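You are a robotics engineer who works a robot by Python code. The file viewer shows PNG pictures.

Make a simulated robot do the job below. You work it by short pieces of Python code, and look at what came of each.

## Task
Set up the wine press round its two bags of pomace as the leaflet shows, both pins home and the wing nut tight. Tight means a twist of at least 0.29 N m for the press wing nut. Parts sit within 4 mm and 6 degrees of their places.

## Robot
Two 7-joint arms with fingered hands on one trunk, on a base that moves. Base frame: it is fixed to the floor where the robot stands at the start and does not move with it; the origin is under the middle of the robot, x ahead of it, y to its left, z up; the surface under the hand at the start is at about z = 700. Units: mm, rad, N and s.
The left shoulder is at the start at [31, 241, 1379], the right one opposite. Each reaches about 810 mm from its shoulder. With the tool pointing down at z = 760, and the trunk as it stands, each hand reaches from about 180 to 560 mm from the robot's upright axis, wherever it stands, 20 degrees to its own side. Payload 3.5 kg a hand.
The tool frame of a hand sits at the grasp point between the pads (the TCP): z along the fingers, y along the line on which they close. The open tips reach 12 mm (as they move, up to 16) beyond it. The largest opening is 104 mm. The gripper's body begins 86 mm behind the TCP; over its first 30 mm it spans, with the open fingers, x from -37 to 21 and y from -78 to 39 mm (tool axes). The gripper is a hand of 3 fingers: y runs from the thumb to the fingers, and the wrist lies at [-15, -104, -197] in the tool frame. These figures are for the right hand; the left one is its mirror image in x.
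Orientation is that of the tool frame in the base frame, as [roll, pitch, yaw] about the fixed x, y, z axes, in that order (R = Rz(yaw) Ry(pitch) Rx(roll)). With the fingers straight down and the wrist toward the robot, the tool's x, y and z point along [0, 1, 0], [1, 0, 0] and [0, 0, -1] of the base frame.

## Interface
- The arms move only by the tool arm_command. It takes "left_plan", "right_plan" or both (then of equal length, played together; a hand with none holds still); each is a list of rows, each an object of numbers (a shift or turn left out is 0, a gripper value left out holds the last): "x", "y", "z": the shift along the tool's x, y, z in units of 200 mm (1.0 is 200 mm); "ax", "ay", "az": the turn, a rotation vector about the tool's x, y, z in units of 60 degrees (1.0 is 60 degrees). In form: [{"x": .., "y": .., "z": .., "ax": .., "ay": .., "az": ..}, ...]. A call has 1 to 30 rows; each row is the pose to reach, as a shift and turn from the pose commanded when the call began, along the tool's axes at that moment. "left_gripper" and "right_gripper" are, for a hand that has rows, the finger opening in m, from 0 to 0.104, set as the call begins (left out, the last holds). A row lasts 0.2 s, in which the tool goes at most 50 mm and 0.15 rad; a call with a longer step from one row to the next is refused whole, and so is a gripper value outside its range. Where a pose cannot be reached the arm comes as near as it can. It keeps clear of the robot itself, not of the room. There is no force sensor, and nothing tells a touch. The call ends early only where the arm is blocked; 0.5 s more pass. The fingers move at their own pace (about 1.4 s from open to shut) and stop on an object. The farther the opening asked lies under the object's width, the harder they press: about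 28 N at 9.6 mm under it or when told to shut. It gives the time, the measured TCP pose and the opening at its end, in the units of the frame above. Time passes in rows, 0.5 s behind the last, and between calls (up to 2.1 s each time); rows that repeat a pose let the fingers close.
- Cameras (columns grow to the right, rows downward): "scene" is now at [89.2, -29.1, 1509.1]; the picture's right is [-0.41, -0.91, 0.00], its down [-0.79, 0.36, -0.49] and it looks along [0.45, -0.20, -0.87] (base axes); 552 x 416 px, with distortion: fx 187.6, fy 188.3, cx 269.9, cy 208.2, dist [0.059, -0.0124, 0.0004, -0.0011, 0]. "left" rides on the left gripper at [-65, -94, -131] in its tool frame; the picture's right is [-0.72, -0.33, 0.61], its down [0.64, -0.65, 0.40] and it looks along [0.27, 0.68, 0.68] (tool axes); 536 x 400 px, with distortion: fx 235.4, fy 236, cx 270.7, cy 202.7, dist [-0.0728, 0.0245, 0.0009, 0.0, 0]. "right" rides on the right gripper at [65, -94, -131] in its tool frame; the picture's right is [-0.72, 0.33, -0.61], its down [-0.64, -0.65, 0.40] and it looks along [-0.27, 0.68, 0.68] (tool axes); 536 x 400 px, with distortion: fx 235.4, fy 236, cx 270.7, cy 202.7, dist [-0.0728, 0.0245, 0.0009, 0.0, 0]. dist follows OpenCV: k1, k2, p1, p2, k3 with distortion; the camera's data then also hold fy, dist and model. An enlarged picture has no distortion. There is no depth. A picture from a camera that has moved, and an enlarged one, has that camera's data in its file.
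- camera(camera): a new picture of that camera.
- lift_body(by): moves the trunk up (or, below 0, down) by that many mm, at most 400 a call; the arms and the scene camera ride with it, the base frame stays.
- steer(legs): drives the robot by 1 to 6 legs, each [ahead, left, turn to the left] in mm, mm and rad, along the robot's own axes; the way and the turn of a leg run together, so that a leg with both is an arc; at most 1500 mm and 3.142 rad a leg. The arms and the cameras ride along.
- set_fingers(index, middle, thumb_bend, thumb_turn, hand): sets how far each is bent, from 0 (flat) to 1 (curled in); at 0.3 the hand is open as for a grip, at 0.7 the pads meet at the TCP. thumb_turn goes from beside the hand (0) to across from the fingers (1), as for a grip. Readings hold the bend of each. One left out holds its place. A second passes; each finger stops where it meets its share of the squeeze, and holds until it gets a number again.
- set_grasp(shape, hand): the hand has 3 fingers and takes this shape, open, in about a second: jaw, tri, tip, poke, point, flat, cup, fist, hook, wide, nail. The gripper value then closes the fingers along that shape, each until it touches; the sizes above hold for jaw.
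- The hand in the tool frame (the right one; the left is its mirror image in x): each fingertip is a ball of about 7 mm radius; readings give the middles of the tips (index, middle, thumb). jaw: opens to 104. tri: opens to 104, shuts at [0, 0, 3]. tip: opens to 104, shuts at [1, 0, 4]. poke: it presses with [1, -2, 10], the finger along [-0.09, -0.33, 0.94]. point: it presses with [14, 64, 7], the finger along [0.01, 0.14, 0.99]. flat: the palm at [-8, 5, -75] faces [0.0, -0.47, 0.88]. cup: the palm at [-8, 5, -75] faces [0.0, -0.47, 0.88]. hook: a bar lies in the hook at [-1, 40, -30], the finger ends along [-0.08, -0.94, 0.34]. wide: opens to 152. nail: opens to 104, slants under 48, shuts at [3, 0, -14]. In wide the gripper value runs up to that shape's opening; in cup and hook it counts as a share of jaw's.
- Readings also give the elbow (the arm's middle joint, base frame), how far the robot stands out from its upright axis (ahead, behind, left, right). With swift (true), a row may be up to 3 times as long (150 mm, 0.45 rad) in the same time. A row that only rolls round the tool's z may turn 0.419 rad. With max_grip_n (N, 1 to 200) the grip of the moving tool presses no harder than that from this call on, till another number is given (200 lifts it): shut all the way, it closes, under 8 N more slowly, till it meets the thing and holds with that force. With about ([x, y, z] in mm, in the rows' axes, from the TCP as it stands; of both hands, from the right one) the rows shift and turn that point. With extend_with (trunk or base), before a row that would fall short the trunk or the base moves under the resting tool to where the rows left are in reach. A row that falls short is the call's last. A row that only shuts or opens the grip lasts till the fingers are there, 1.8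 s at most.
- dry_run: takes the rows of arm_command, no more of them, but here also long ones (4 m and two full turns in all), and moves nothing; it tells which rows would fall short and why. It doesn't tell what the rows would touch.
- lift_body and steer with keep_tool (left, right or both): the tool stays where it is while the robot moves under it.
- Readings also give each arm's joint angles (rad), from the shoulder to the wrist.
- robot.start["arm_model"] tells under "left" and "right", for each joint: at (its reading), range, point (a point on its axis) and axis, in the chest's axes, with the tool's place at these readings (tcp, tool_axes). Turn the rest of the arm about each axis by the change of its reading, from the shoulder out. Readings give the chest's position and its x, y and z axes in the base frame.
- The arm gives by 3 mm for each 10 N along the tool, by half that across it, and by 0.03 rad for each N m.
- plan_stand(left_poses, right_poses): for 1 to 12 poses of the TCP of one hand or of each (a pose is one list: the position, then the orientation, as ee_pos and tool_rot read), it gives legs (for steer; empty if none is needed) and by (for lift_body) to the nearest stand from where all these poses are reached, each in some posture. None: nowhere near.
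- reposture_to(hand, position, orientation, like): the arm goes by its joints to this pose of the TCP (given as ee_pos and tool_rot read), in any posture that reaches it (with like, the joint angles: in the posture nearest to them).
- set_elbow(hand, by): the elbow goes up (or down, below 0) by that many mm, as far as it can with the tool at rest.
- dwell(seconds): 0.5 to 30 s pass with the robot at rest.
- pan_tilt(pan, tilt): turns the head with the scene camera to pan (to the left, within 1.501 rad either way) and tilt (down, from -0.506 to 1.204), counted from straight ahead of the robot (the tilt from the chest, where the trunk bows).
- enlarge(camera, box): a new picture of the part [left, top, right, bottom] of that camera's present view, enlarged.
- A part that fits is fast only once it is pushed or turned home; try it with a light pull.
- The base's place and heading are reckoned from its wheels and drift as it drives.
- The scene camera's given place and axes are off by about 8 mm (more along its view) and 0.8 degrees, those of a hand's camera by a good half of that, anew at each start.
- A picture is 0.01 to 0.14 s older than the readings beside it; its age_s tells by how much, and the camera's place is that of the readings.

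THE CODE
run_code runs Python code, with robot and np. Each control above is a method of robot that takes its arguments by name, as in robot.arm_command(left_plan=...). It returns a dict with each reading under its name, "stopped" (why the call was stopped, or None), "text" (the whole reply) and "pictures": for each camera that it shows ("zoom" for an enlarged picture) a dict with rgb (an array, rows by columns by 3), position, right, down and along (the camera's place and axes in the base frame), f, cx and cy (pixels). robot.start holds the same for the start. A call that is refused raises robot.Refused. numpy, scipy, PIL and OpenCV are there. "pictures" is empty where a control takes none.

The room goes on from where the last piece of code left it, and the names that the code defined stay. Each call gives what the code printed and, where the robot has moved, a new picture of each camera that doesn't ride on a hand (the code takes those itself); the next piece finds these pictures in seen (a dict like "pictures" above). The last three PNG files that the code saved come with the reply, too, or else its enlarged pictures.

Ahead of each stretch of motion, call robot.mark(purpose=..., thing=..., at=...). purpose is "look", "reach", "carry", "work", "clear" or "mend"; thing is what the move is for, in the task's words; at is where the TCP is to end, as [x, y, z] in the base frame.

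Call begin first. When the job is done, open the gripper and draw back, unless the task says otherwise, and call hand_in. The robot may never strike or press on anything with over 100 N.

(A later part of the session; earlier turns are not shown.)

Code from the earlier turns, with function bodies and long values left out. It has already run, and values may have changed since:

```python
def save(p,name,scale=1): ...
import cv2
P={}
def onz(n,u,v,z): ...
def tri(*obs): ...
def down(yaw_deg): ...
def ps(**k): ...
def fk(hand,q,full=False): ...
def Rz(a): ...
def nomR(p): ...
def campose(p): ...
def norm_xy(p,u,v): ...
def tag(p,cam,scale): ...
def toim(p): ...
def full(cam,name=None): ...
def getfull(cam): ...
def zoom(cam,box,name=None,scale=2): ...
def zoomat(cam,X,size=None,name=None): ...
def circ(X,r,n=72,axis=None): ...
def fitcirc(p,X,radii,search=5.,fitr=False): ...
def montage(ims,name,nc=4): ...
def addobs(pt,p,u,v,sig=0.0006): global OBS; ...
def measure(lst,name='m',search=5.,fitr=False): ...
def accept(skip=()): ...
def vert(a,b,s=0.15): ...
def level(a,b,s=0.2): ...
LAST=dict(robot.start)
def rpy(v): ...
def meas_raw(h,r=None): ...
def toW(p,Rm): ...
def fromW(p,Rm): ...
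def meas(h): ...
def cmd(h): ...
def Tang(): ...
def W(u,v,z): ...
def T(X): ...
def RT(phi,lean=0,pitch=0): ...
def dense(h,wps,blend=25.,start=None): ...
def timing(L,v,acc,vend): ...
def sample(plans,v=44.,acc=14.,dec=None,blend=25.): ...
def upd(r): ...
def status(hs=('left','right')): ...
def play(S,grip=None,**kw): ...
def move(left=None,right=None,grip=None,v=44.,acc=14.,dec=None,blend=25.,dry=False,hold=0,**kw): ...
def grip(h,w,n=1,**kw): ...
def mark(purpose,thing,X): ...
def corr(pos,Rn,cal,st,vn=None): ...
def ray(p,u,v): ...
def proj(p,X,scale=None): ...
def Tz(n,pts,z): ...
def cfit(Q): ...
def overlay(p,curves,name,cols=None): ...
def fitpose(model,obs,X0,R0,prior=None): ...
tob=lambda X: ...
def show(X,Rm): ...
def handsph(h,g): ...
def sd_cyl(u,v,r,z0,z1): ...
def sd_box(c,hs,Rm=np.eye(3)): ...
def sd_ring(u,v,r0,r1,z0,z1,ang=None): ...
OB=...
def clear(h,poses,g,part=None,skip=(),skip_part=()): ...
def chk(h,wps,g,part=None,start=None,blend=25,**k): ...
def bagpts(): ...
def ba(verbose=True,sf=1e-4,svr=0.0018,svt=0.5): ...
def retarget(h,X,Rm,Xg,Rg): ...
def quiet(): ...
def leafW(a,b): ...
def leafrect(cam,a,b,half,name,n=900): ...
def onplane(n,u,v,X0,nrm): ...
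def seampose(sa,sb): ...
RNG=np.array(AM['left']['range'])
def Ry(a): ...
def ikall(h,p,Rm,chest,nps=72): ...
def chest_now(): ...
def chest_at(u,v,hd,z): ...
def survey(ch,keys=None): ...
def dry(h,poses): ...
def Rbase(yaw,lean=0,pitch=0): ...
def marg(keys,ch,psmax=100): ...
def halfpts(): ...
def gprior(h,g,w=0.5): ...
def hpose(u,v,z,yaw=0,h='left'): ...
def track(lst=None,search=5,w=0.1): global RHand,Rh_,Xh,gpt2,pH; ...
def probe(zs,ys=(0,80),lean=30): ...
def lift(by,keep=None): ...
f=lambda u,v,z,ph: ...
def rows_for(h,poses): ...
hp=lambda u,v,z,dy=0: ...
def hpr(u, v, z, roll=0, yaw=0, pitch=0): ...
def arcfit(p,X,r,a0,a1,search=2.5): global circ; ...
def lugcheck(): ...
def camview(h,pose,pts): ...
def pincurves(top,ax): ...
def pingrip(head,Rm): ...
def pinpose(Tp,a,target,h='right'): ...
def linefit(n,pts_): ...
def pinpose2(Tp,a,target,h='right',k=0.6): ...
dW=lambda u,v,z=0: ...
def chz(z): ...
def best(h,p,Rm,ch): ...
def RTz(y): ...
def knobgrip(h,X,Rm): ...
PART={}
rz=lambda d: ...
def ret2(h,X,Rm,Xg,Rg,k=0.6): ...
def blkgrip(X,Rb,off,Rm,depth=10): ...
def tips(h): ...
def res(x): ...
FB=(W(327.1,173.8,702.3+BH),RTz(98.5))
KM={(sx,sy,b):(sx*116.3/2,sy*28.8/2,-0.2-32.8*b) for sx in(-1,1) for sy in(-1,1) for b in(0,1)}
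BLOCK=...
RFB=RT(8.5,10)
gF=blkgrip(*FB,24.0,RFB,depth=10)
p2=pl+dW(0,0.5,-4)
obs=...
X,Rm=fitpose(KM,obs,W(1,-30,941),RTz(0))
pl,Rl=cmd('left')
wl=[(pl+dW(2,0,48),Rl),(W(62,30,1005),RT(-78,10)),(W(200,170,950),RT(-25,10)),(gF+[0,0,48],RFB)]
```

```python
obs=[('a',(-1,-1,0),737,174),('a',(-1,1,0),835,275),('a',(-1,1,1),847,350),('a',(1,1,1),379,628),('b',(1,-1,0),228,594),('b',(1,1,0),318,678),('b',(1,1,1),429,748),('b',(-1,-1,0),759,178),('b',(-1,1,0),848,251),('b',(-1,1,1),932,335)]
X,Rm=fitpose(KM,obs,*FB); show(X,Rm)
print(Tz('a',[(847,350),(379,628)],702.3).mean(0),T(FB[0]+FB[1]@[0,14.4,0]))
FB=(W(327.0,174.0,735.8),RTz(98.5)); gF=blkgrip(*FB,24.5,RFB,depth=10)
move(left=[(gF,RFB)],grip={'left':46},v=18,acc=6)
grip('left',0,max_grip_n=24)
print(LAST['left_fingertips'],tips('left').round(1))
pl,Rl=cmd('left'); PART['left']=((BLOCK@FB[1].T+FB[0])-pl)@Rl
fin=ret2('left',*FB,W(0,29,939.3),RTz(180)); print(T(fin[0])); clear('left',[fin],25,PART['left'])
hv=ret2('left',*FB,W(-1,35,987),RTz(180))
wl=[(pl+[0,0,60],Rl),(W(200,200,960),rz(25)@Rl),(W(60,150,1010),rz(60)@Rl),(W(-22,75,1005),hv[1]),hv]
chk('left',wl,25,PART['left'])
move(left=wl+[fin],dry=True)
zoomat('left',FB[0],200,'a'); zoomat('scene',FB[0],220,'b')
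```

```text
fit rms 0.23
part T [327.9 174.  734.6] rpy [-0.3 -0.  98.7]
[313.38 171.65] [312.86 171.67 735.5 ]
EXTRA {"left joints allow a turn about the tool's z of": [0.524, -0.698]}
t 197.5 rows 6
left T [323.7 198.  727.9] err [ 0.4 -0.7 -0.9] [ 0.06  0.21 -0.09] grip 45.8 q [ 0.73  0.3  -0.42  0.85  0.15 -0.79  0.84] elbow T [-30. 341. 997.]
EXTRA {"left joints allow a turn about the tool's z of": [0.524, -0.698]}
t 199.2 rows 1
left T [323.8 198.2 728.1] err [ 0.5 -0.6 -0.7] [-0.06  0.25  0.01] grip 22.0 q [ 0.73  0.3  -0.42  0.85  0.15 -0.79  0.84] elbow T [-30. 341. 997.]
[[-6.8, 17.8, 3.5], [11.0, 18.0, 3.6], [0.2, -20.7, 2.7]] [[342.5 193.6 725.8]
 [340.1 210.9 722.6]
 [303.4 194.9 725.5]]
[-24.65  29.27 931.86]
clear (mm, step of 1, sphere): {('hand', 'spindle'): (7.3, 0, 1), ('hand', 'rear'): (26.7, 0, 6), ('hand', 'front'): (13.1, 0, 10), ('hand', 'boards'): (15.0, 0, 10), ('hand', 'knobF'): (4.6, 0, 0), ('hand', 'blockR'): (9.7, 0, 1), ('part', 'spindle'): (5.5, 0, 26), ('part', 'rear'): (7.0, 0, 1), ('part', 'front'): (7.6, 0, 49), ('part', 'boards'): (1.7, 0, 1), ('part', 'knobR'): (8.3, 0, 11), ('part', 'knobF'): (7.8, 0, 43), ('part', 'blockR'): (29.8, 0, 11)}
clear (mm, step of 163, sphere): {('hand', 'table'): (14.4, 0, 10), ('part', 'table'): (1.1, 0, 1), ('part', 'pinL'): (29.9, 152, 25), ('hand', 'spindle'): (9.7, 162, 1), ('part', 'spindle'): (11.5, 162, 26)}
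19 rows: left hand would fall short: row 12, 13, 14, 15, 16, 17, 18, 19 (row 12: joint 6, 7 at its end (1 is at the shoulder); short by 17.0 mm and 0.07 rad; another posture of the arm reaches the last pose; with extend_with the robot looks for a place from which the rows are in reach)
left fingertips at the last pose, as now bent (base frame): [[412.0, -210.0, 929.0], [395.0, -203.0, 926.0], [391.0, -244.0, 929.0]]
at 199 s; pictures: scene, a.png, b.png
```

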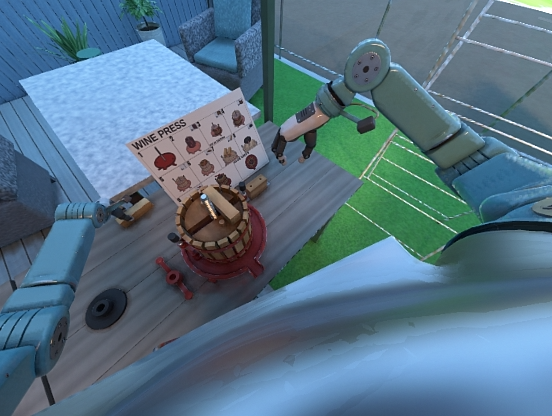

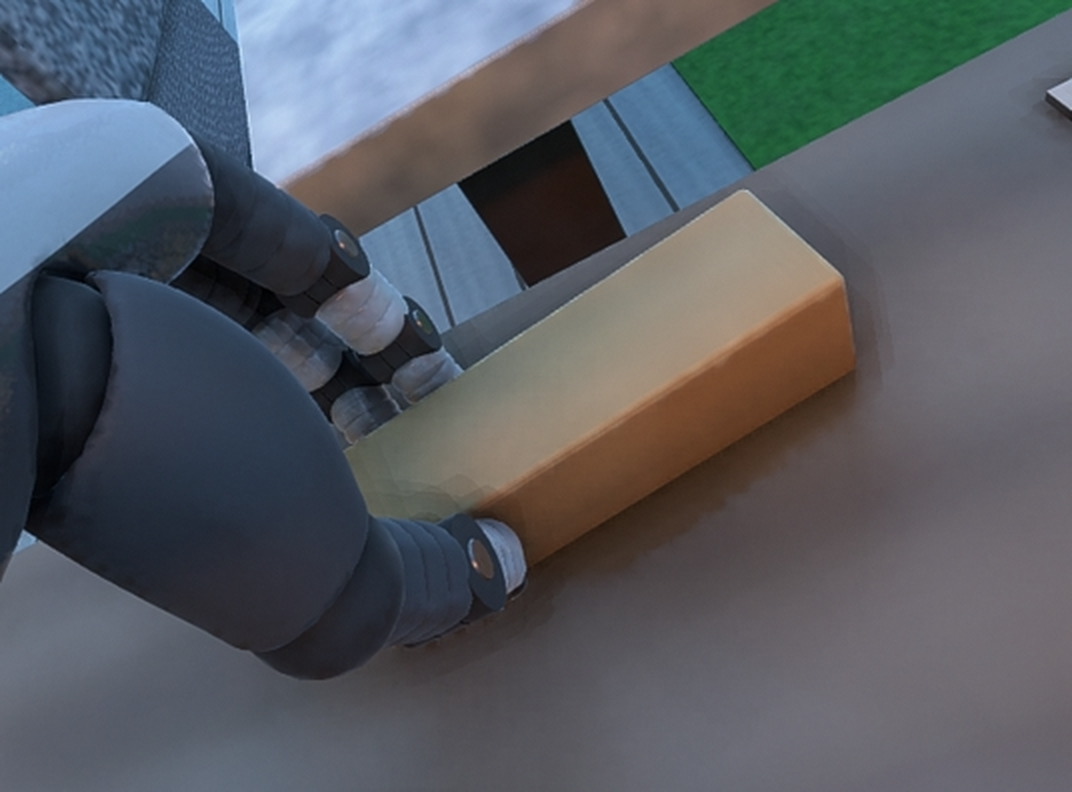

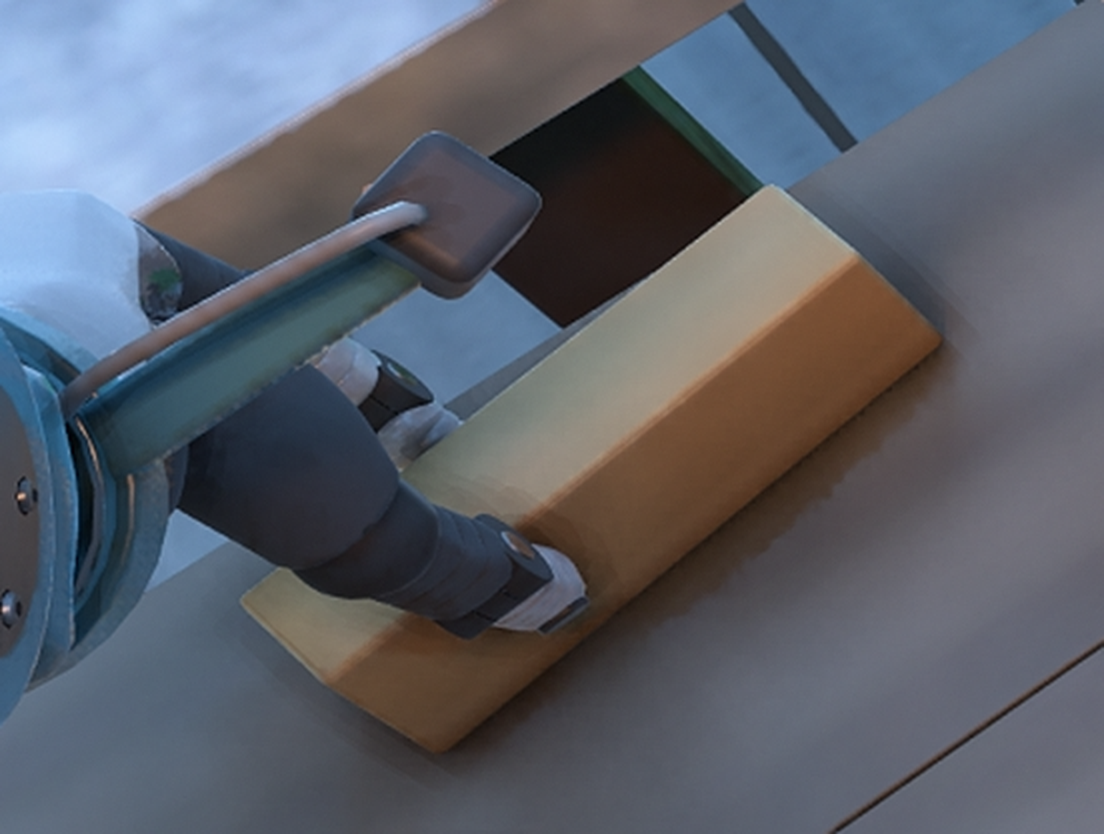

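```python
print(RNG.round(2))
ch=chest_now(); print(T(ch[0]).round(1))
for nm,(p,Rm) in (('fin',fin),('hv',hv)):
    print(nm)
    for m,psi,q,el,wr_ in sorted(ikall('left',p,Rm,ch,36),key=lambda x:x[1]): print(round(m,2),round(psi),q.round(2),T(el).round())
```

```text
[[-1.15  2.97]
 [-0.4   2.57]
 [-2.57  2.57]
 [ 0.03  2.51]
 [-2.86  2.86]
 [-2.01  2.01]
 [-3.    3.  ]]
[-341.   116.4 1223.8]
fin
0.0 100 [ 1.59 -0.08 -1.79  1.57  1.63 -2.01 -2.61] [  21.  181. 1185.]
0.0 100 [ 1.59 -0.08 -1.79  1.57 -1.51  2.01  0.54] [  21.  181. 1185.]
0.13 110 [ 1.7  -0.11 -1.91  1.57  1.74 -1.88 -2.62] [  18.  173. 1216.]
0.13 110 [ 1.7  -0.11 -1.91  1.57 -1.4   1.88  0.52] [  18.  173. 1216.]
0.24 120 [ 1.81 -0.16 -2.02  1.57  1.85 -1.75 -2.65] [  11.  162. 1245.]
0.24 120 [ 1.81 -0.16 -2.02  1.57 -1.29  1.75  0.49] [  11.  162. 1245.]
0.18 130 [ 1.92 -0.22 -2.13  1.57  1.97 -1.63 -2.69] [  -2.  151. 1273.]
0.18 130 [ 1.92 -0.22 -2.13  1.57 -1.17  1.63  0.45] [  -2.  151. 1273.]
0.12 140 [ 2.02 -0.29 -2.23  1.57  2.09 -1.52 -2.75] [ -19.  138. 1296.]
0.12 140 [ 2.02 -0.29 -2.23  1.57 -1.06  1.52  0.39] [ -19.  138. 1296.]
0.04 150 [ 2.11 -0.36 -2.33  1.57  2.21 -1.41 -2.82] [ -40.  125. 1317.]
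0.04 150 [ 2.11 -0.36 -2.33  1.57 -0.93  1.41  0.32] [ -40.  125. 1317.]
hv
0.07 110 [ 1.79 -0.07 -1.83  1.64  1.82 -1.94 -2.6 ] [  24.  183. 1245.]
0.07 110 [ 1.79 -0.07 -1.83  1.64 -1.32  1.94  0.55] [  24.  183. 1245.]
0.19 120 [ 1.9  -0.11 -1.95  1.64  1.92 -1.82 -2.64] [  14.  175. 1276.]
0.19 120 [ 1.9  -0.11 -1.95  1.64 -1.22  1.82  0.5 ] [  14.  175. 1276.]
0.24 130 [ 2.02 -0.16 -2.05  1.64  2.03 -1.69 -2.69] [  -0.  166. 1304.]
0.24 130 [ 2.02 -0.16 -2.05  1.64 -1.11  1.69  0.45] [  -0.  166. 1304.]
0.17 140 [ 2.13 -0.23 -2.16  1.64  2.14 -1.58 -2.76] [ -19.  155. 1330.]
0.17 140 [ 2.13 -0.23 -2.16  1.64 -1.    1.58  0.39] [ -19.  155. 1330.]
0.1 150 [ 2.23 -0.3  -2.26  1.64  2.26 -1.47 -2.83] [ -42.  143. 1351.]
0.1 150 [ 2.23 -0.3  -2.26  1.64 -0.88  1.47  0.31] [ -42.  143. 1351.]
0.02 160 [ 2.32 -0.38 -2.35  1.64  2.38 -1.38 -2.92] [ -68.  130. 1368.]
0.02 160 [ 2.32 -0.38 -2.35  1.64 -0.76  1.38  0.22] [ -68.  130. 1368.]
at 199 s; pictures: none, as the robot has not moved
```

```python
obs=[('a',(-1,-1,0),745,188),('a',(-1,1,0),843,279),('a',(-1,1,1),855,370),('b',(1,-1,0),239,600),('b',(1,1,0),329,684),('b',(1,1,1),440,754),('b',(-1,-1,0),770,184),('b',(-1,1,0),858,255),('b',(-1,1,1),942,343)]
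X,Rm=fitpose(KM,obs,*FB); show(X,Rm)
FB=(W(*T(X)[:2],735.8),RTz(98.4))
RF2=RT(8.4,3); g2=blkgrip(*FB,35,RF2,depth=6.0)+[0,0,0.5]
part=((BLOCK@FB[1].T+FB[0])-g2)@RF2
D=RTz(0)@FB[1].T; fin=(W(0,29,939.3)+D@(g2-FB[0]),D@RF2); print(T(fin[0])); clear('left',[fin],25,part); clear('left',[fin],34)
mark('mend','far block',g2)
pl,Rl=cmd('left')
play({'left':[(pl,Rl)]*2},{'left':40})
move(left=[(g2,RF2)],v=16,acc=8)
grip('left',0,max_grip_n=26)
print(LAST['left_fingertips'],tips('left').round(1))
zoomat('left',FB[0],200,'a'); zoomat('scene',FB[0],220,'b')
```

```text
fit rms 0.27
part T [326.3 173.6 733.6] rpy [ 0.  -0.9 99.4]
[ 35.16  29.   936.8 ]
clear (mm, step of 1, sphere): {('hand', 'spindle'): (6.8, 0, 9), ('hand', 'rear'): (14.8, 0, 0), ('hand', 'boards'): (20.8, 0, 0), ('hand', 'knobR'): (2.2, 0, 10), ('hand', 'blockR'): (14.4, 0, 11), ('part', 'spindle'): (5.2, 0, 24), ('part', 'rear'): (7.4, 0, 51), ('part', 'front'): (7.4, 0, 3), ('part', 'boards'): (2.1, 0, 1), ('part', 'knobR'): (8.1, 0, 41), ('part', 'knobF'): (7.5, 0, 9), ('part', 'blockR'): (29.5, 0, 13)}
clear (mm, step of 1, sphere): {('hand', 'spindle'): (7.2, 0, 9), ('hand', 'rear'): (11.7, 0, 0), ('hand', 'boards'): (20.8, 0, 0), ('hand', 'knobR'): (0.9, 0, 10), ('hand', 'blockR'): (10.7, 0, 11)}
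EXTRA {"left joints allow a turn about the tool's z of": [0.524, -0.698]}
t 200.6 rows 2
left T [323.8 198.1 728.3] err [ 0.5 -0.7 -0.5] [-0.06  0.25  0.01] grip 38.7 q [ 0.73  0.3  -0.42  0.85  0.15 -0.79  0.84] elbow T [-30. 341. 997.]
EXTRA {"left joints allow a turn about the tool's z of": [0.698, -0.524]}
t 202.0 rows 5
left T [322.3 206.4 735. ] err [ 1.2 -2.   1.7] [ 0.14 -0.01  0.16] grip 39.6 q [ 0.76  0.29 -0.46  0.86  0.05 -0.89  0.86] elbow T [ -27.  334. 1002.]
EXTRA {"left joints allow a turn about the tool's z of": [0.698, -0.524]}
t 203.1 rows 1
left T [322.3 206.8 734.5] err [ 1.2 -1.6  1.2] [0.12 0.11 0.15] grip 25.5 q [ 0.75  0.29 -0.46  0.86  0.05 -0.89  0.86] elbow T [ -31.  336. 1002.]
[[-5.5, 17.3, 4.6], [11.0, 18.1, 4.1], [-0.1, -22.0, 3.2]] [[340.2 203.7 730.2]
 [338.6 220.1 729.8]
 [300.6 203.3 731.3]]
at 203 s; pictures: scene, a.png, b.png
```

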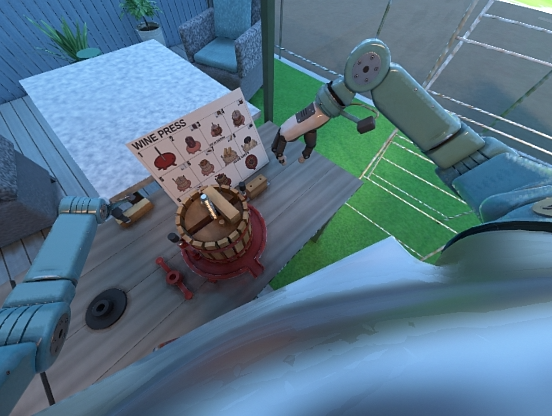

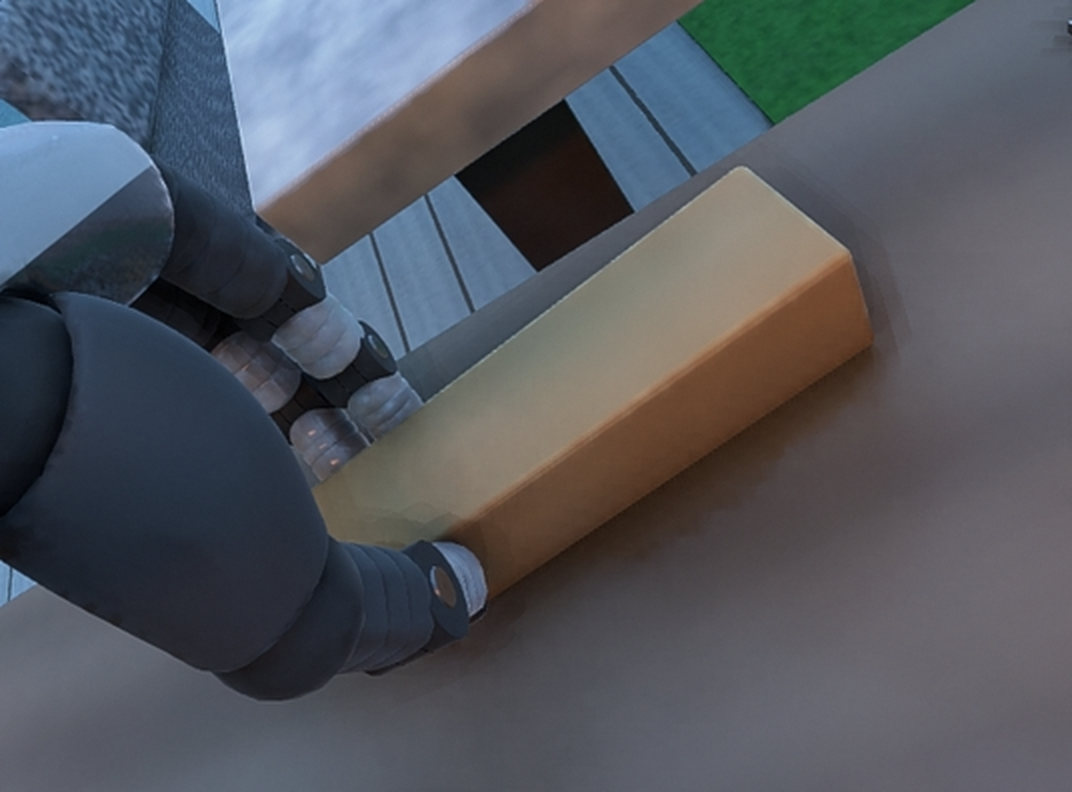

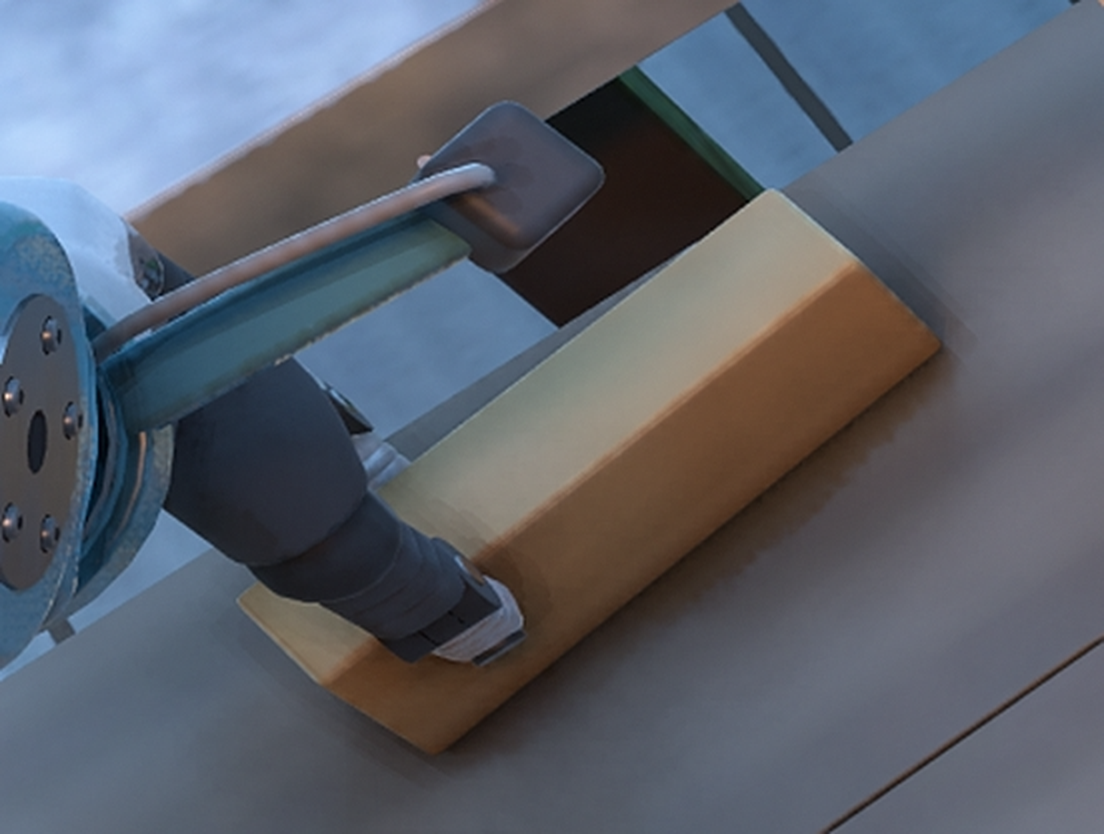

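```python
obs=[('a',(-1,-1,0),742,165),('a',(-1,1,0),850,252),('a',(-1,1,1),873,342),('b',(1,-1,0),235,600),('b',(1,1,0),324,686),('b',(1,1,1),436,756),('b',(-1,-1,0),772,188),('b',(-1,1,0),860,261),('b',(-1,1,1),941,346)]
FB=fitpose(KM,obs,*FB); show(*FB)
pl,Rl=cmd('left')
mark('carry','far block',fin[0])
move(left=[(pl+dW(-4,0,32),Rl)],v=16,acc=6)
print(LAST['left_fingertips'])
zoomat('left',FB[0]+[0,0,32],200,'a'); zoomat('scene',FB[0]+[0,0,20],220,'b')
```

```text
fit rms 0.35
part T [323.3 172.9 736. ] rpy [-0.5 -1.2 99.4]
EXTRA {"left joints allow a turn about the tool's z of": [1.047, -0.698]}
t 204.6 rows 5
left T [317.8 208.1 764.9] err [ 0.7 -0.2 -0.4] [0.12 0.11 0.15] grip 21.3 q [ 0.72  0.33 -0.44  1.05  0.07 -1.02  0.84] elbow T [-32. 349. 995.]
[[-4.3, 17.9, 4.3], [11.9, 18.1, 3.6], [-0.3, -20.8, 2.8]]
at 205 s; pictures: scene, a.png, b.png
```

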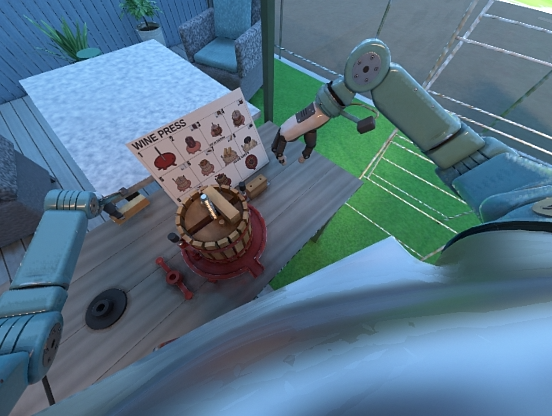

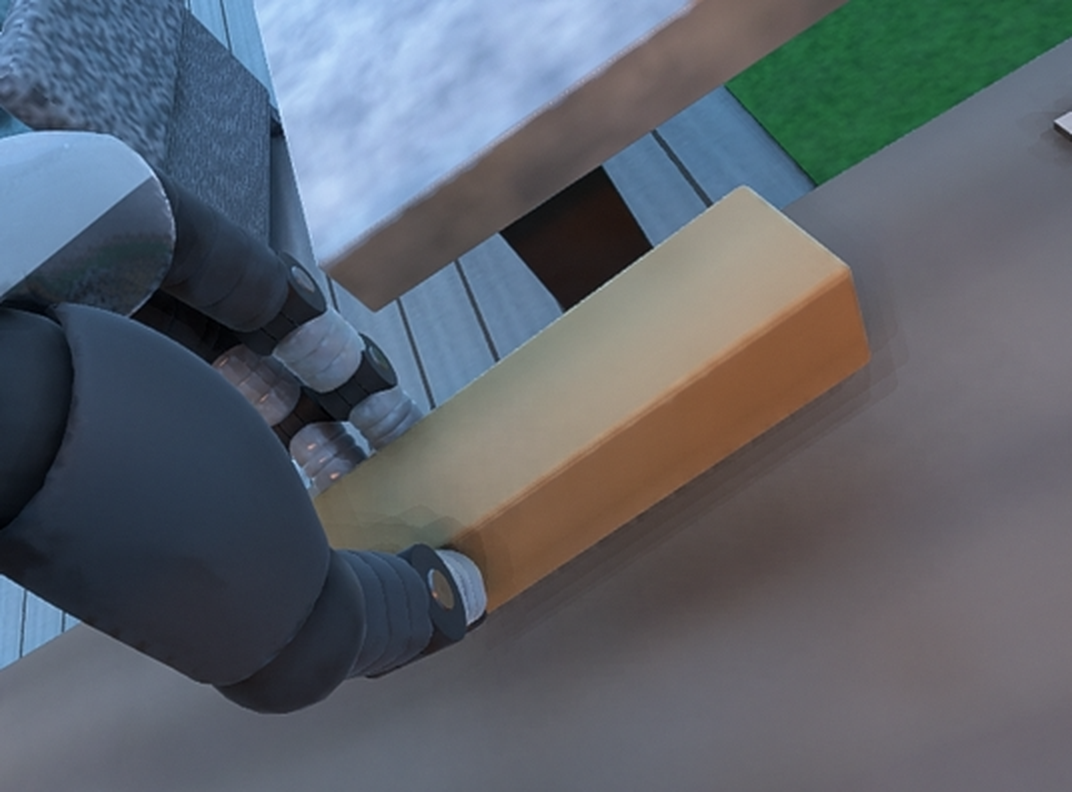

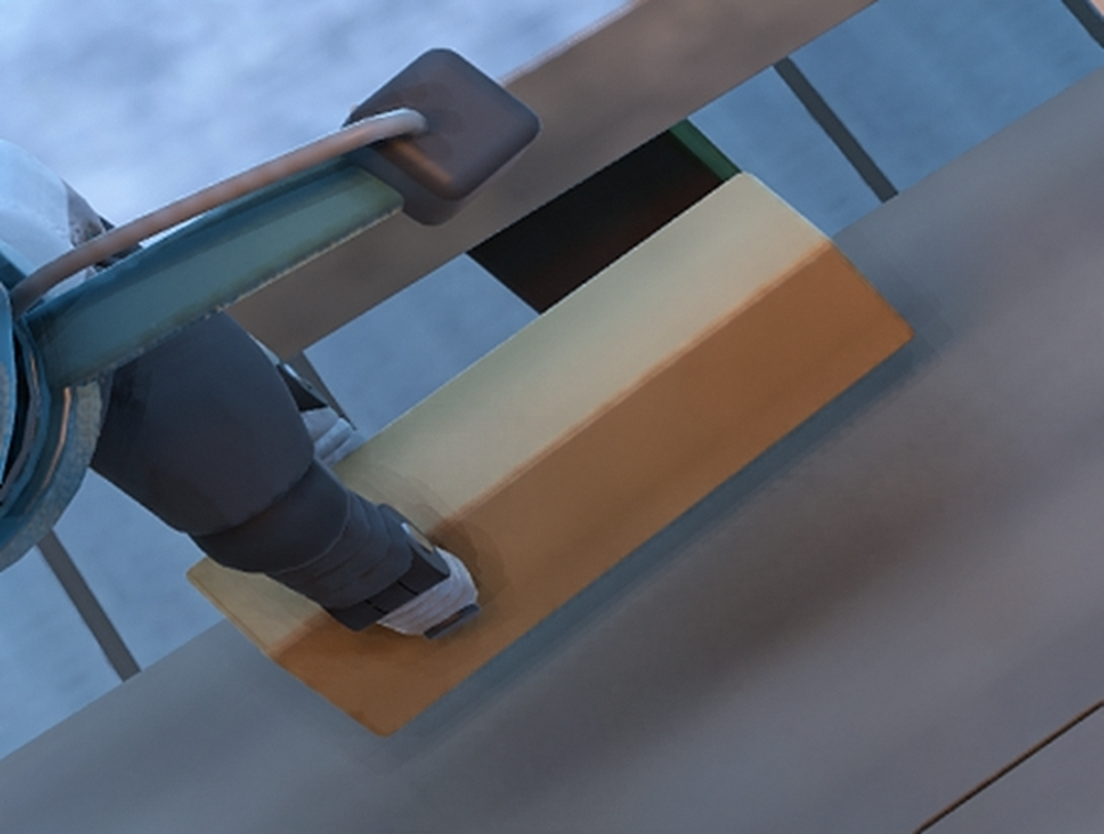

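```python
obs=[('a',(-1,-1,0),744,184),('a',(-1,1,0),851,267),('a',(-1,1,1),871,361),('b',(1,-1,0),185,574),('b',(1,1,0),274,660),('b',(1,1,1),386,739),('b',(-1,-1,0),744,170),('b',(-1,1,0),833,242),('b',(-1,1,1),914,335)]
X,Rm=fitpose(KM,obs,FB[0]+[0,0,30],FB[1]); show(X,Rm)
old=P['a']['rgb'].astype(float); p=zoomat('left',FB[0]+[0,0,32],200,'a'); 
sh=cv2.phaseCorrelate(old[60:220,330:460].mean(2),p['rgb'].astype(float)[60:220,330:460].mean(2)); print('creep px',sh)
pl,Rl=cmd('left'); PART['left']=((BLOCK@Rm.T+X)-pl)@Rl
fin=ret2('left',X,Rm,W(0,29,939.5),RTz(0)); print(T(fin[0])); clear('left',[fin],25,PART['left'])
hv=ret2('left',X,Rm,W(2,36,985),RTz(0))
wl=[(W(275,205,860),rz(-12)@Rl),(W(190,165,975),rz(-55)@Rl),(W(80,80,1000),hv[1]),hv]
chk('left',wl,25,PART['left'])
move(left=wl+[fin],dry=True)
```

```text
fit rms 0.23
part T [319.  173.  767.2] rpy [ 0.2 -3.  99.4]
creep px ((0.4944309461252061, 0.009071747404703956), 1.0157153226805387)
[ 34.82  24.63 935.61]
clear (mm, step of 1, sphere): {('hand', 'spindle'): (9.7, 0, 9), ('hand', 'rear'): (17.5, 0, 0), ('hand', 'boards'): (19.5, 0, 0), ('hand', 'knobR'): (-0.9, 0, 10), ('hand', 'blockR'): (9.6, 0, 11), ('part', 'spindle'): (4.9, 0, 24), ('part', 'rear'): (7.9, 0, 51), ('part', 'front'): (7.5, 0, 3), ('part', 'boards'): (2.1, 0, 1), ('part', 'knobR'): (7.7, 0, 41), ('part', 'knobF'): (7.0, 0, 9), ('part', 'blockR'): (29.1, 0, 49)}
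clear (mm, step of 172, sphere): {('part', 'table'): (29.4, 0, 1), ('part', 'pinL'): (17.5, 136, 3), ('part', 'spindle'): (11.9, 170, 24), ('hand', 'spindle'): (13.0, 171, 7), ('part', 'rear'): (29.6, 170, 51), ('part', 'front'): (29.9, 170, 3)}
20 rows: every row is in reach
left fingertips at the last pose, as now bent (base frame): [[441.0, -264.0, 932.0], [457.0, -270.0, 930.0], [460.0, -229.0, 932.0]]
at 205 s; pictures: scene, a.png
```

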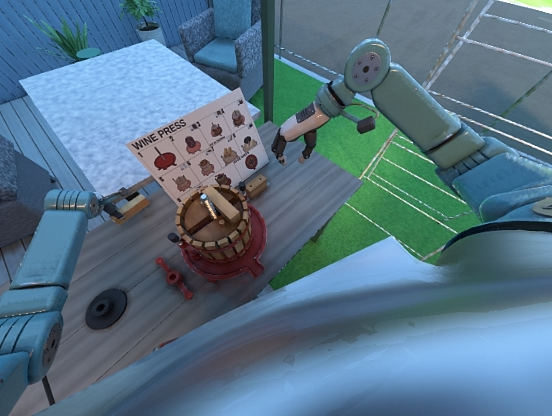

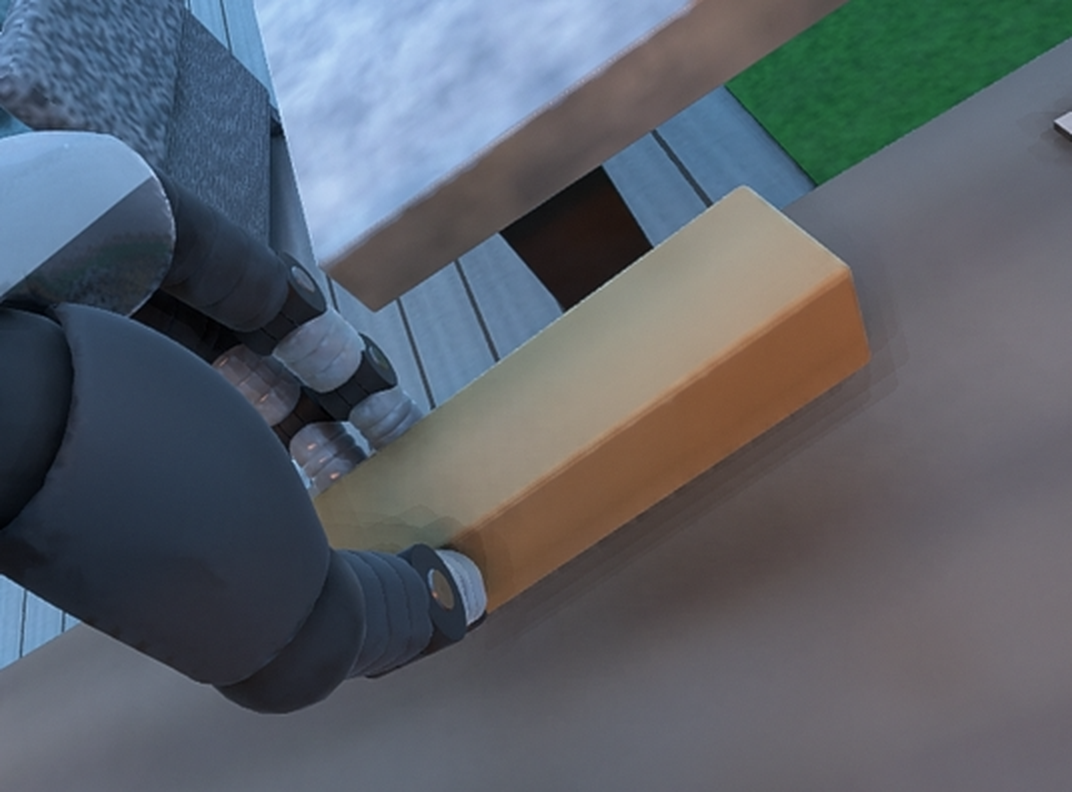

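```python
hv=(hv[0]+dW(0,2),hv[1]); wl[-1]=hv
move(left=wl,v=38,acc=9)
print(LAST['left_fingertips'])
zoomat('left',W(0,30,960),220,'a'); zoomat('scene',W(0,20,950),220,'b'); zoomat('right',W(0,25,960),220,'r')
```

```text
EXTRA {"left joints allow a turn about the tool's z of": [2.967, -2.793]}
t 209.3 rows 22
left T [ 37.9  33.3 980.8] err [ 1.1 -0.3 -0.3] [ 0.09  0.15 -0.08] grip 20.7 q [ 0.86  0.42 -0.65  1.95  1.17 -1.58 -0.16] elbow T [  -5.  362. 1031.]
[[-4.3, 17.9, 4.3], [11.9, 18.1, 3.6], [0.7, -21.3, 3.0]]
at 209 s; pictures: scene, a.png, b.png, r.png
```

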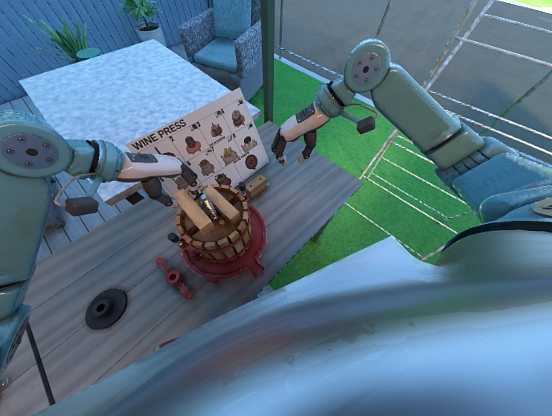

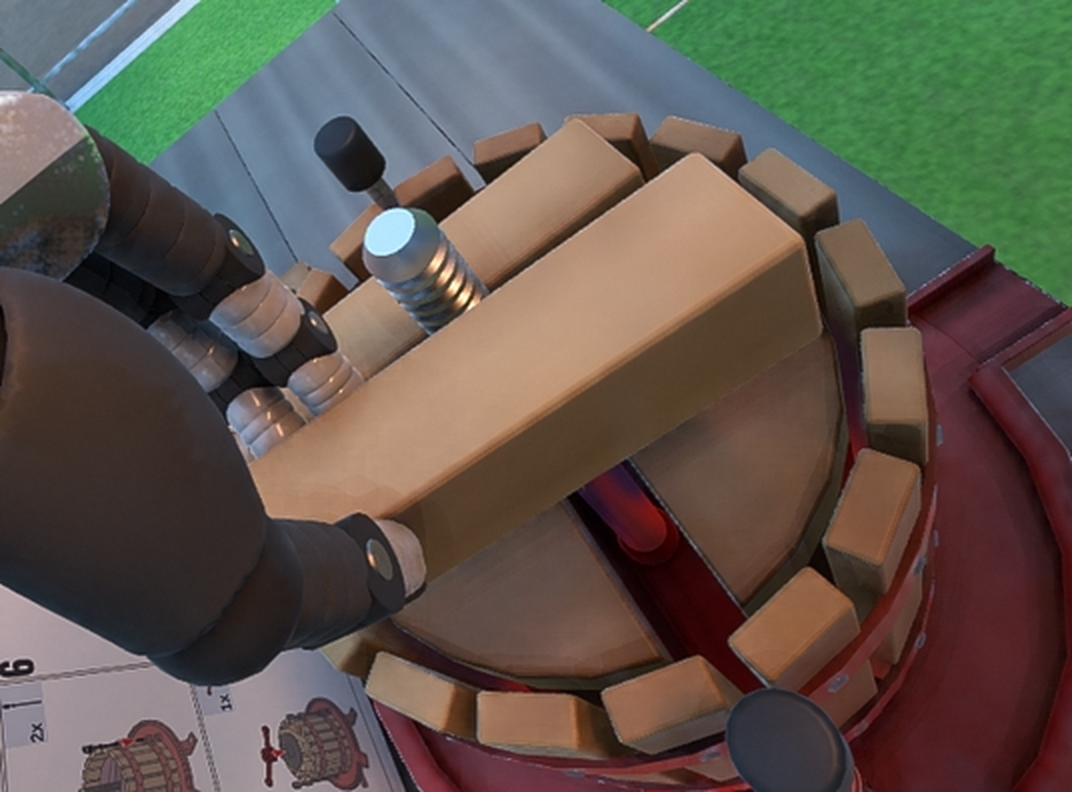

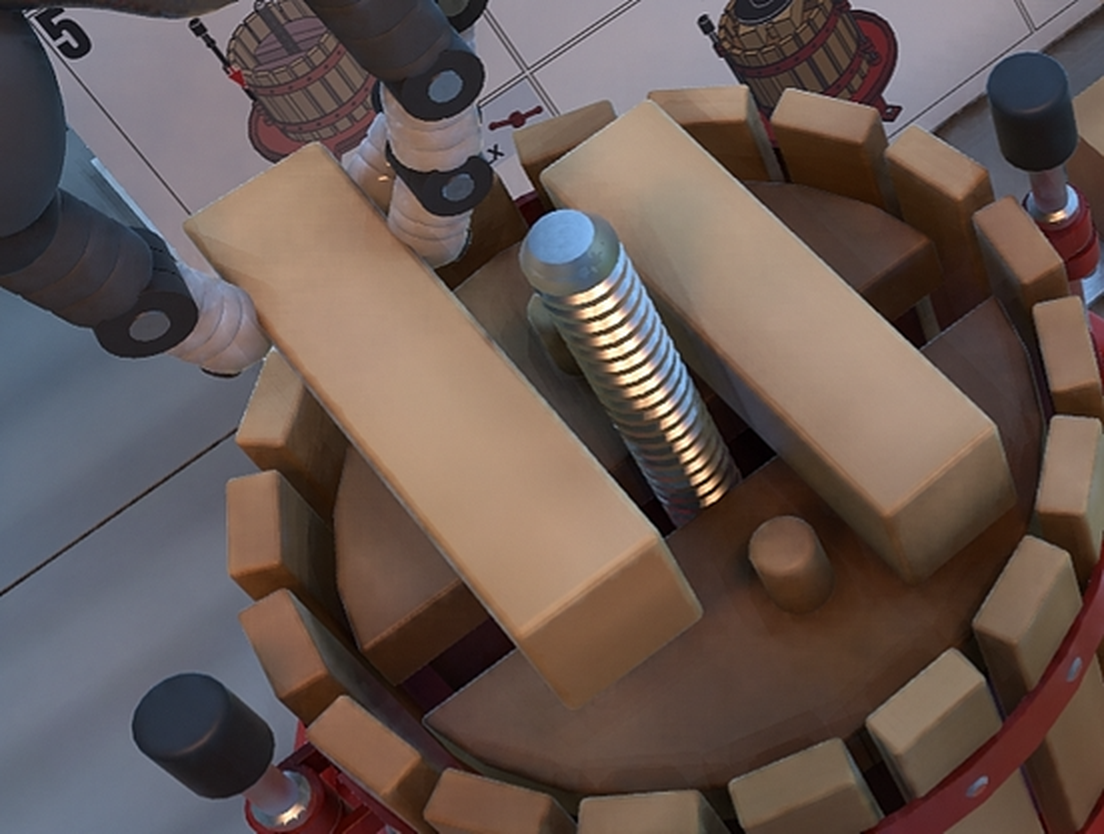

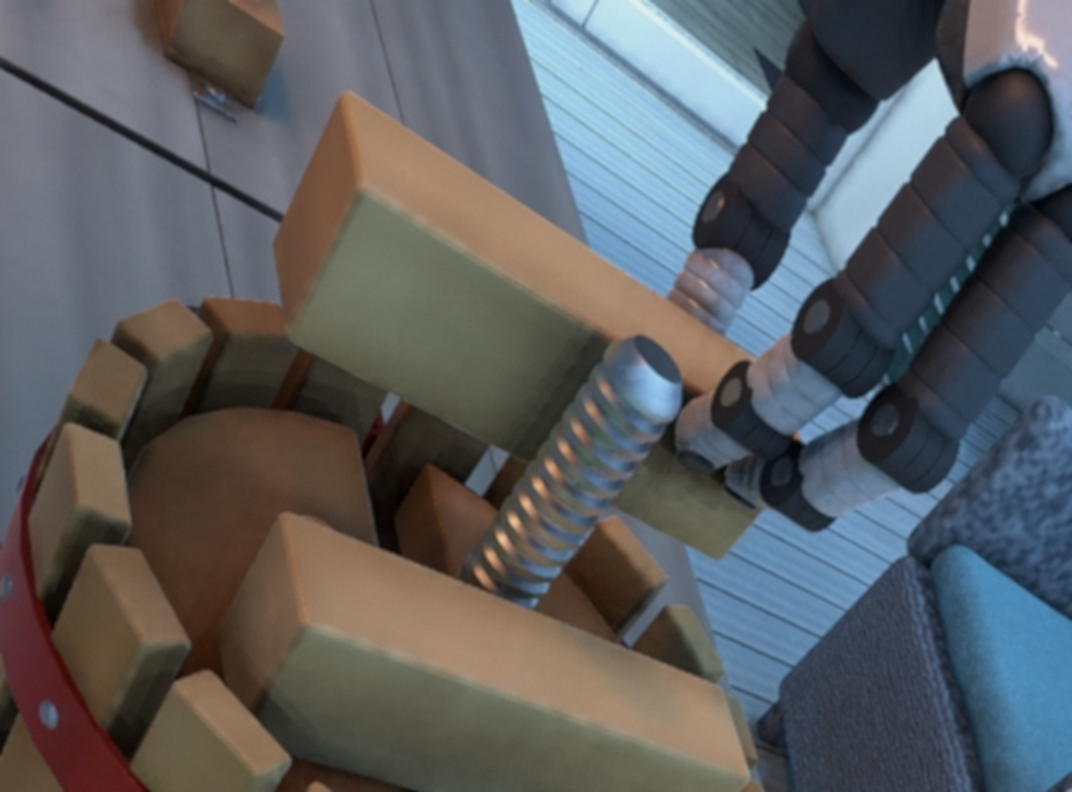

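```python
obs=[('a',(-1,-1,0),696,152),('a',(-1,1,0),803,238),('a',(-1,1,1),823,334),('b',(1,1,0),183,221),('b',(1,-1,0),316,141),('b',(-1,1,0),516,644),('b',(-1,-1,0),660,533),('b',(-1,1,1),574,712),('b',(-1,-1,1),704,613),('r',(-1,1,0),347,90),('r',(-1,-1,0),362,190),('r',(-1,-1,1),290,340),('r',(1,-1,1),719,561),('r',(-1,1,1),273,243)]
X,Rm=fitpose(KM,obs,W(2,36,985),RTz(0)); show(X,Rm)
fin=ret2('left',X,Rm,W(0,29.5,939.5),RTz(0),k=1); print(T(fin[0]), T(np.array(LAST['left_fingertips'])@fin[1].T+fin[0]).round(1))
for nm,o in (('DIP',(('b',457,187),('r',730,397))),('PIP',(('b',446,89),('r',816,316)))):
    Y,e=tri(*o); print(nm,T(Y).round(1),e,'at place',T(Y-meas('left')[0]+fin[0]).round(1))
```

```text
fit rms 0.36
part T [  3.1  35.2 982.6] rpy [ 1.  -0.  -1.6]
[ 34.86  28.64 937.72] [[ 30.3  10.6 934.3]
 [ 46.5  10.6 933.3]
 [ 35.   49.9 934.2]]
DIP [ 24.5   7.3 991.6] [0.1, 0.1] at place [ 21.5   2.6 948.5]
PIP [  23.5    0.2 1016.9] [0.4, 0.4] at place [ 20.5  -4.5 973.8]
at 209 s; pictures: none, as the robot has not moved
```

```python
p1=ret2('left',X,Rm,W(0,29.2,939.5),RTz(0))
move(left=[(p1[0]+[0,0,30],p1[1]),p1],v=14,acc=6,dec=3,blend=8)
zoomat('left',W(0,20,925),200,'a'); zoomat('scene',W(0,10,925),200,'b'); zoomat('right',W(0,15,935),200,'r')
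```

```text
EXTRA {"left joints allow a turn about the tool's z of": [2.967, -1.396]}
t 211.0 rows 7
left T [ 35.4  28.  938.1] err [ 1.  -0.4  0.3] [ 0.33 -0.03 -0.04] grip 20.7 q [ 0.76  0.43 -0.68  1.93  1.08 -1.47 -0.2 ] elbow T [ -25.  370. 1010.]
at 211 s; pictures: scene, a.png, b.png, r.png
```

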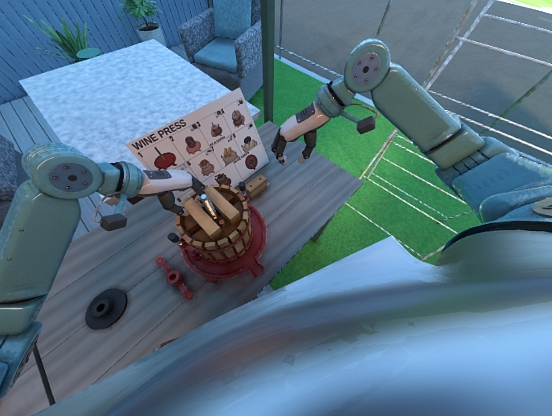

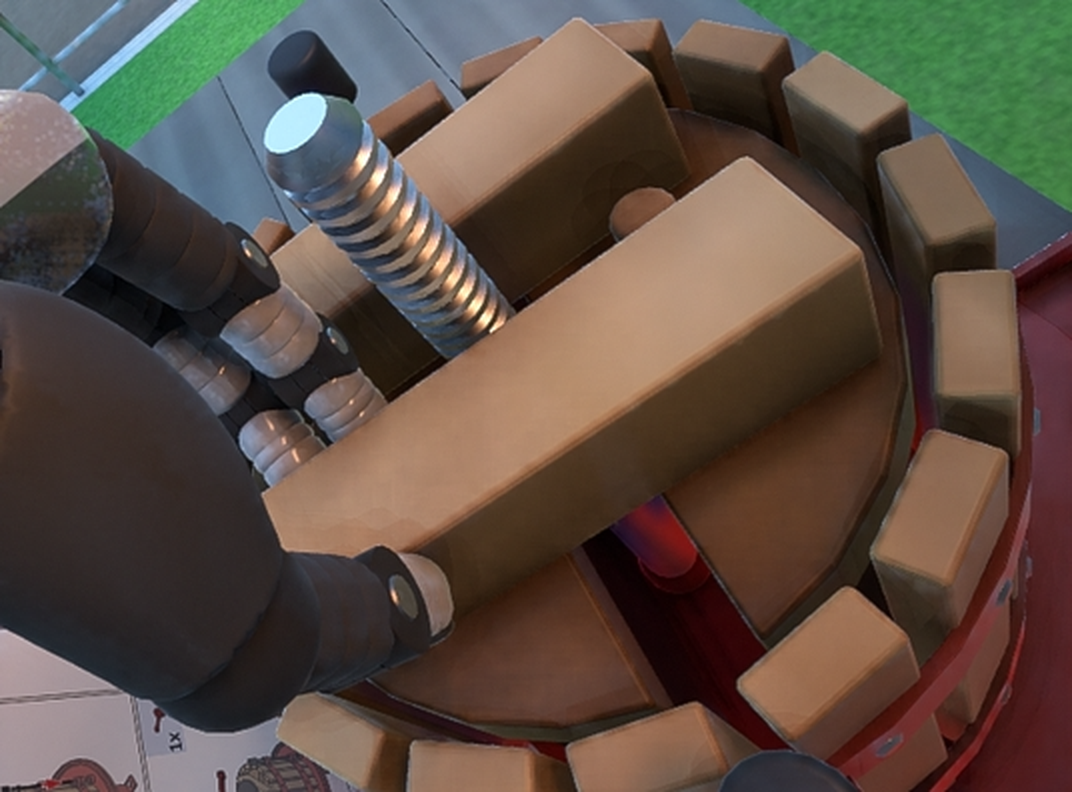

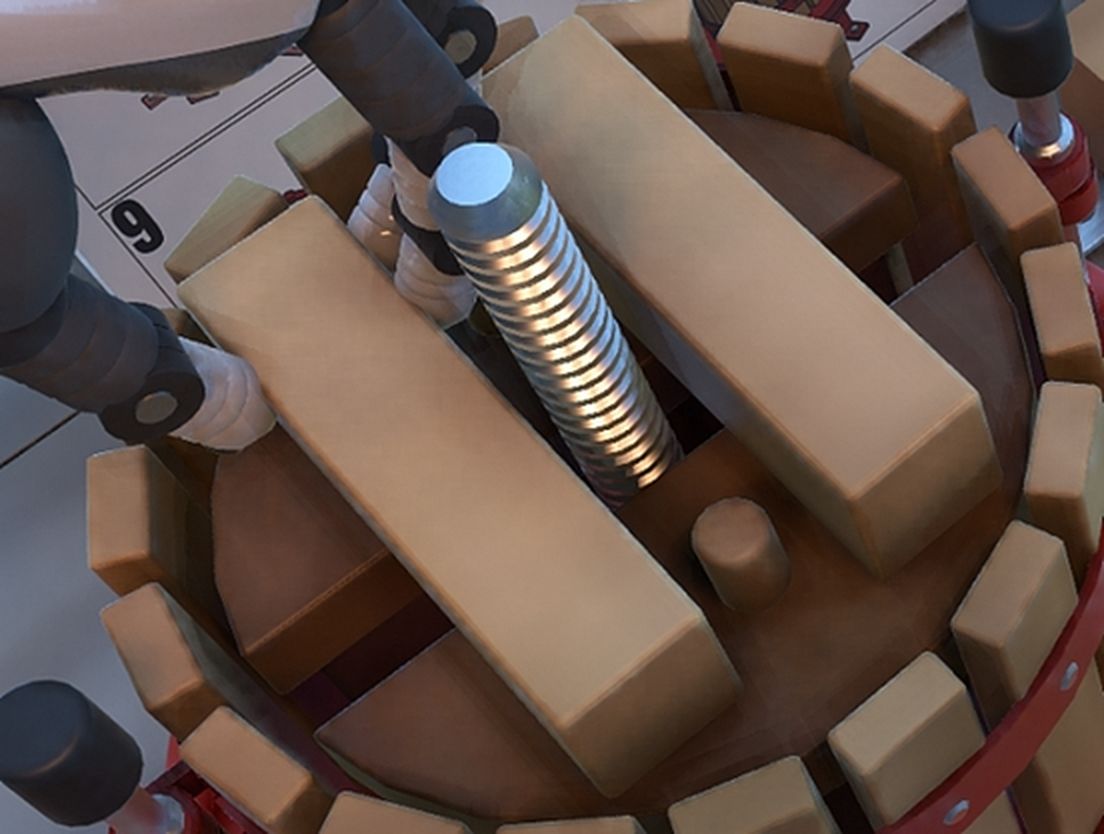

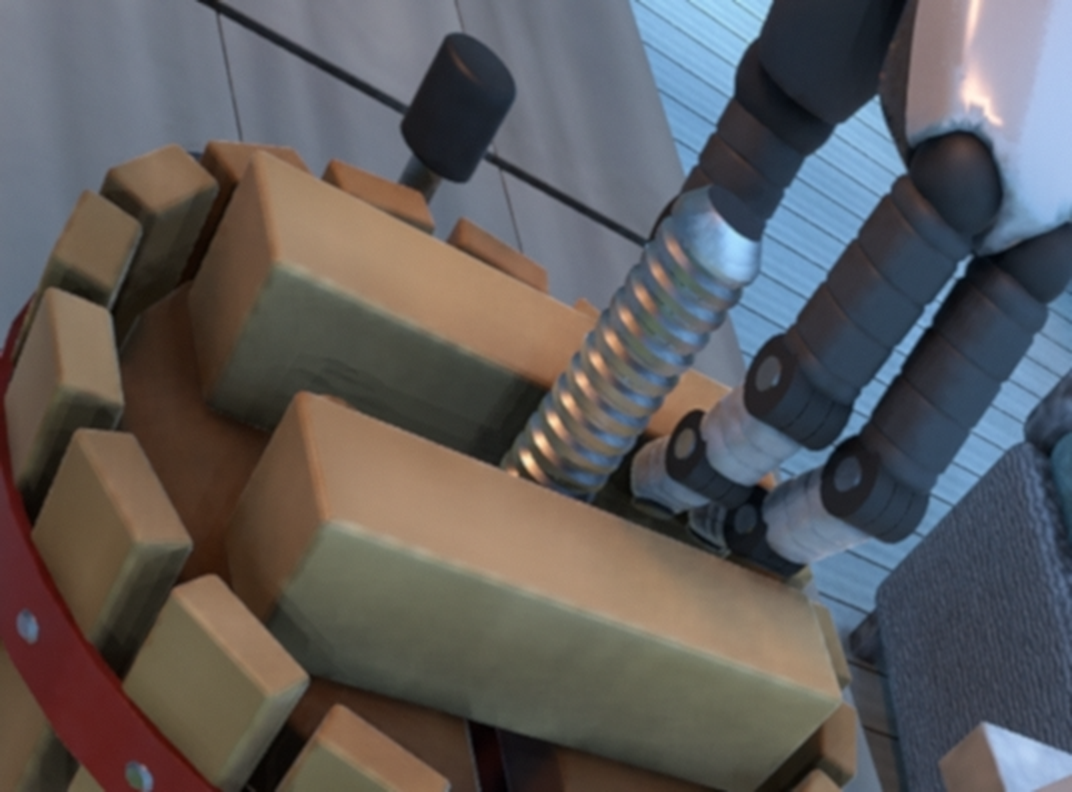

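```python
obs=[('a',(-1,-1,0),747,156),('a',(-1,1,0),863,250),('a',(-1,1,1),883,354),('b',(1,1,0),177,289),('b',(1,-1,0),313,194),('b',(-1,1,0),558,736),('b',(-1,-1,0),703,612),('b',(-1,1,1),607,800),('b',(-1,-1,1),741,688),('r',(-1,1,0),259,150),('r',(-1,-1,0),277,263),('r',(-1,-1,1),206,404)]
X,Rm=fitpose(KM,obs,W(0,29,939),RTz(0)); show(X,Rm)
obs=[('a',(-1,-1,0),581,16),('a',(-1,1,0),652,75),('b',(1,-1,0),574,13),('b',(-1,1,0),852,501),('b',(-1,-1,0),979,393),('b',(-1,1,1),880,580),('r',(-1,1,0),300,391),('r',(-1,-1,0),326,522),('r',(1,-1,0),842,700)]
X2,Rm2=fitpose(KM,obs,W(0,-29,939),RTz(0)); show(X2,Rm2)
print('top',T(tri(('a',296,123),('b',474,174),('r',738,213))[0]).round(1))
```

```text
fit rms 0.42
part T [  0.6  29.3 939.4] rpy [ 0.3  0.  -0.3]
fit rms 0.24
part T [  0.  -29.4 939.6] rpy [ 0.3 -0.3  0.8]
top [  0.7   0.4 993.9]
at 211 s; pictures: none, as the robot has not moved
```

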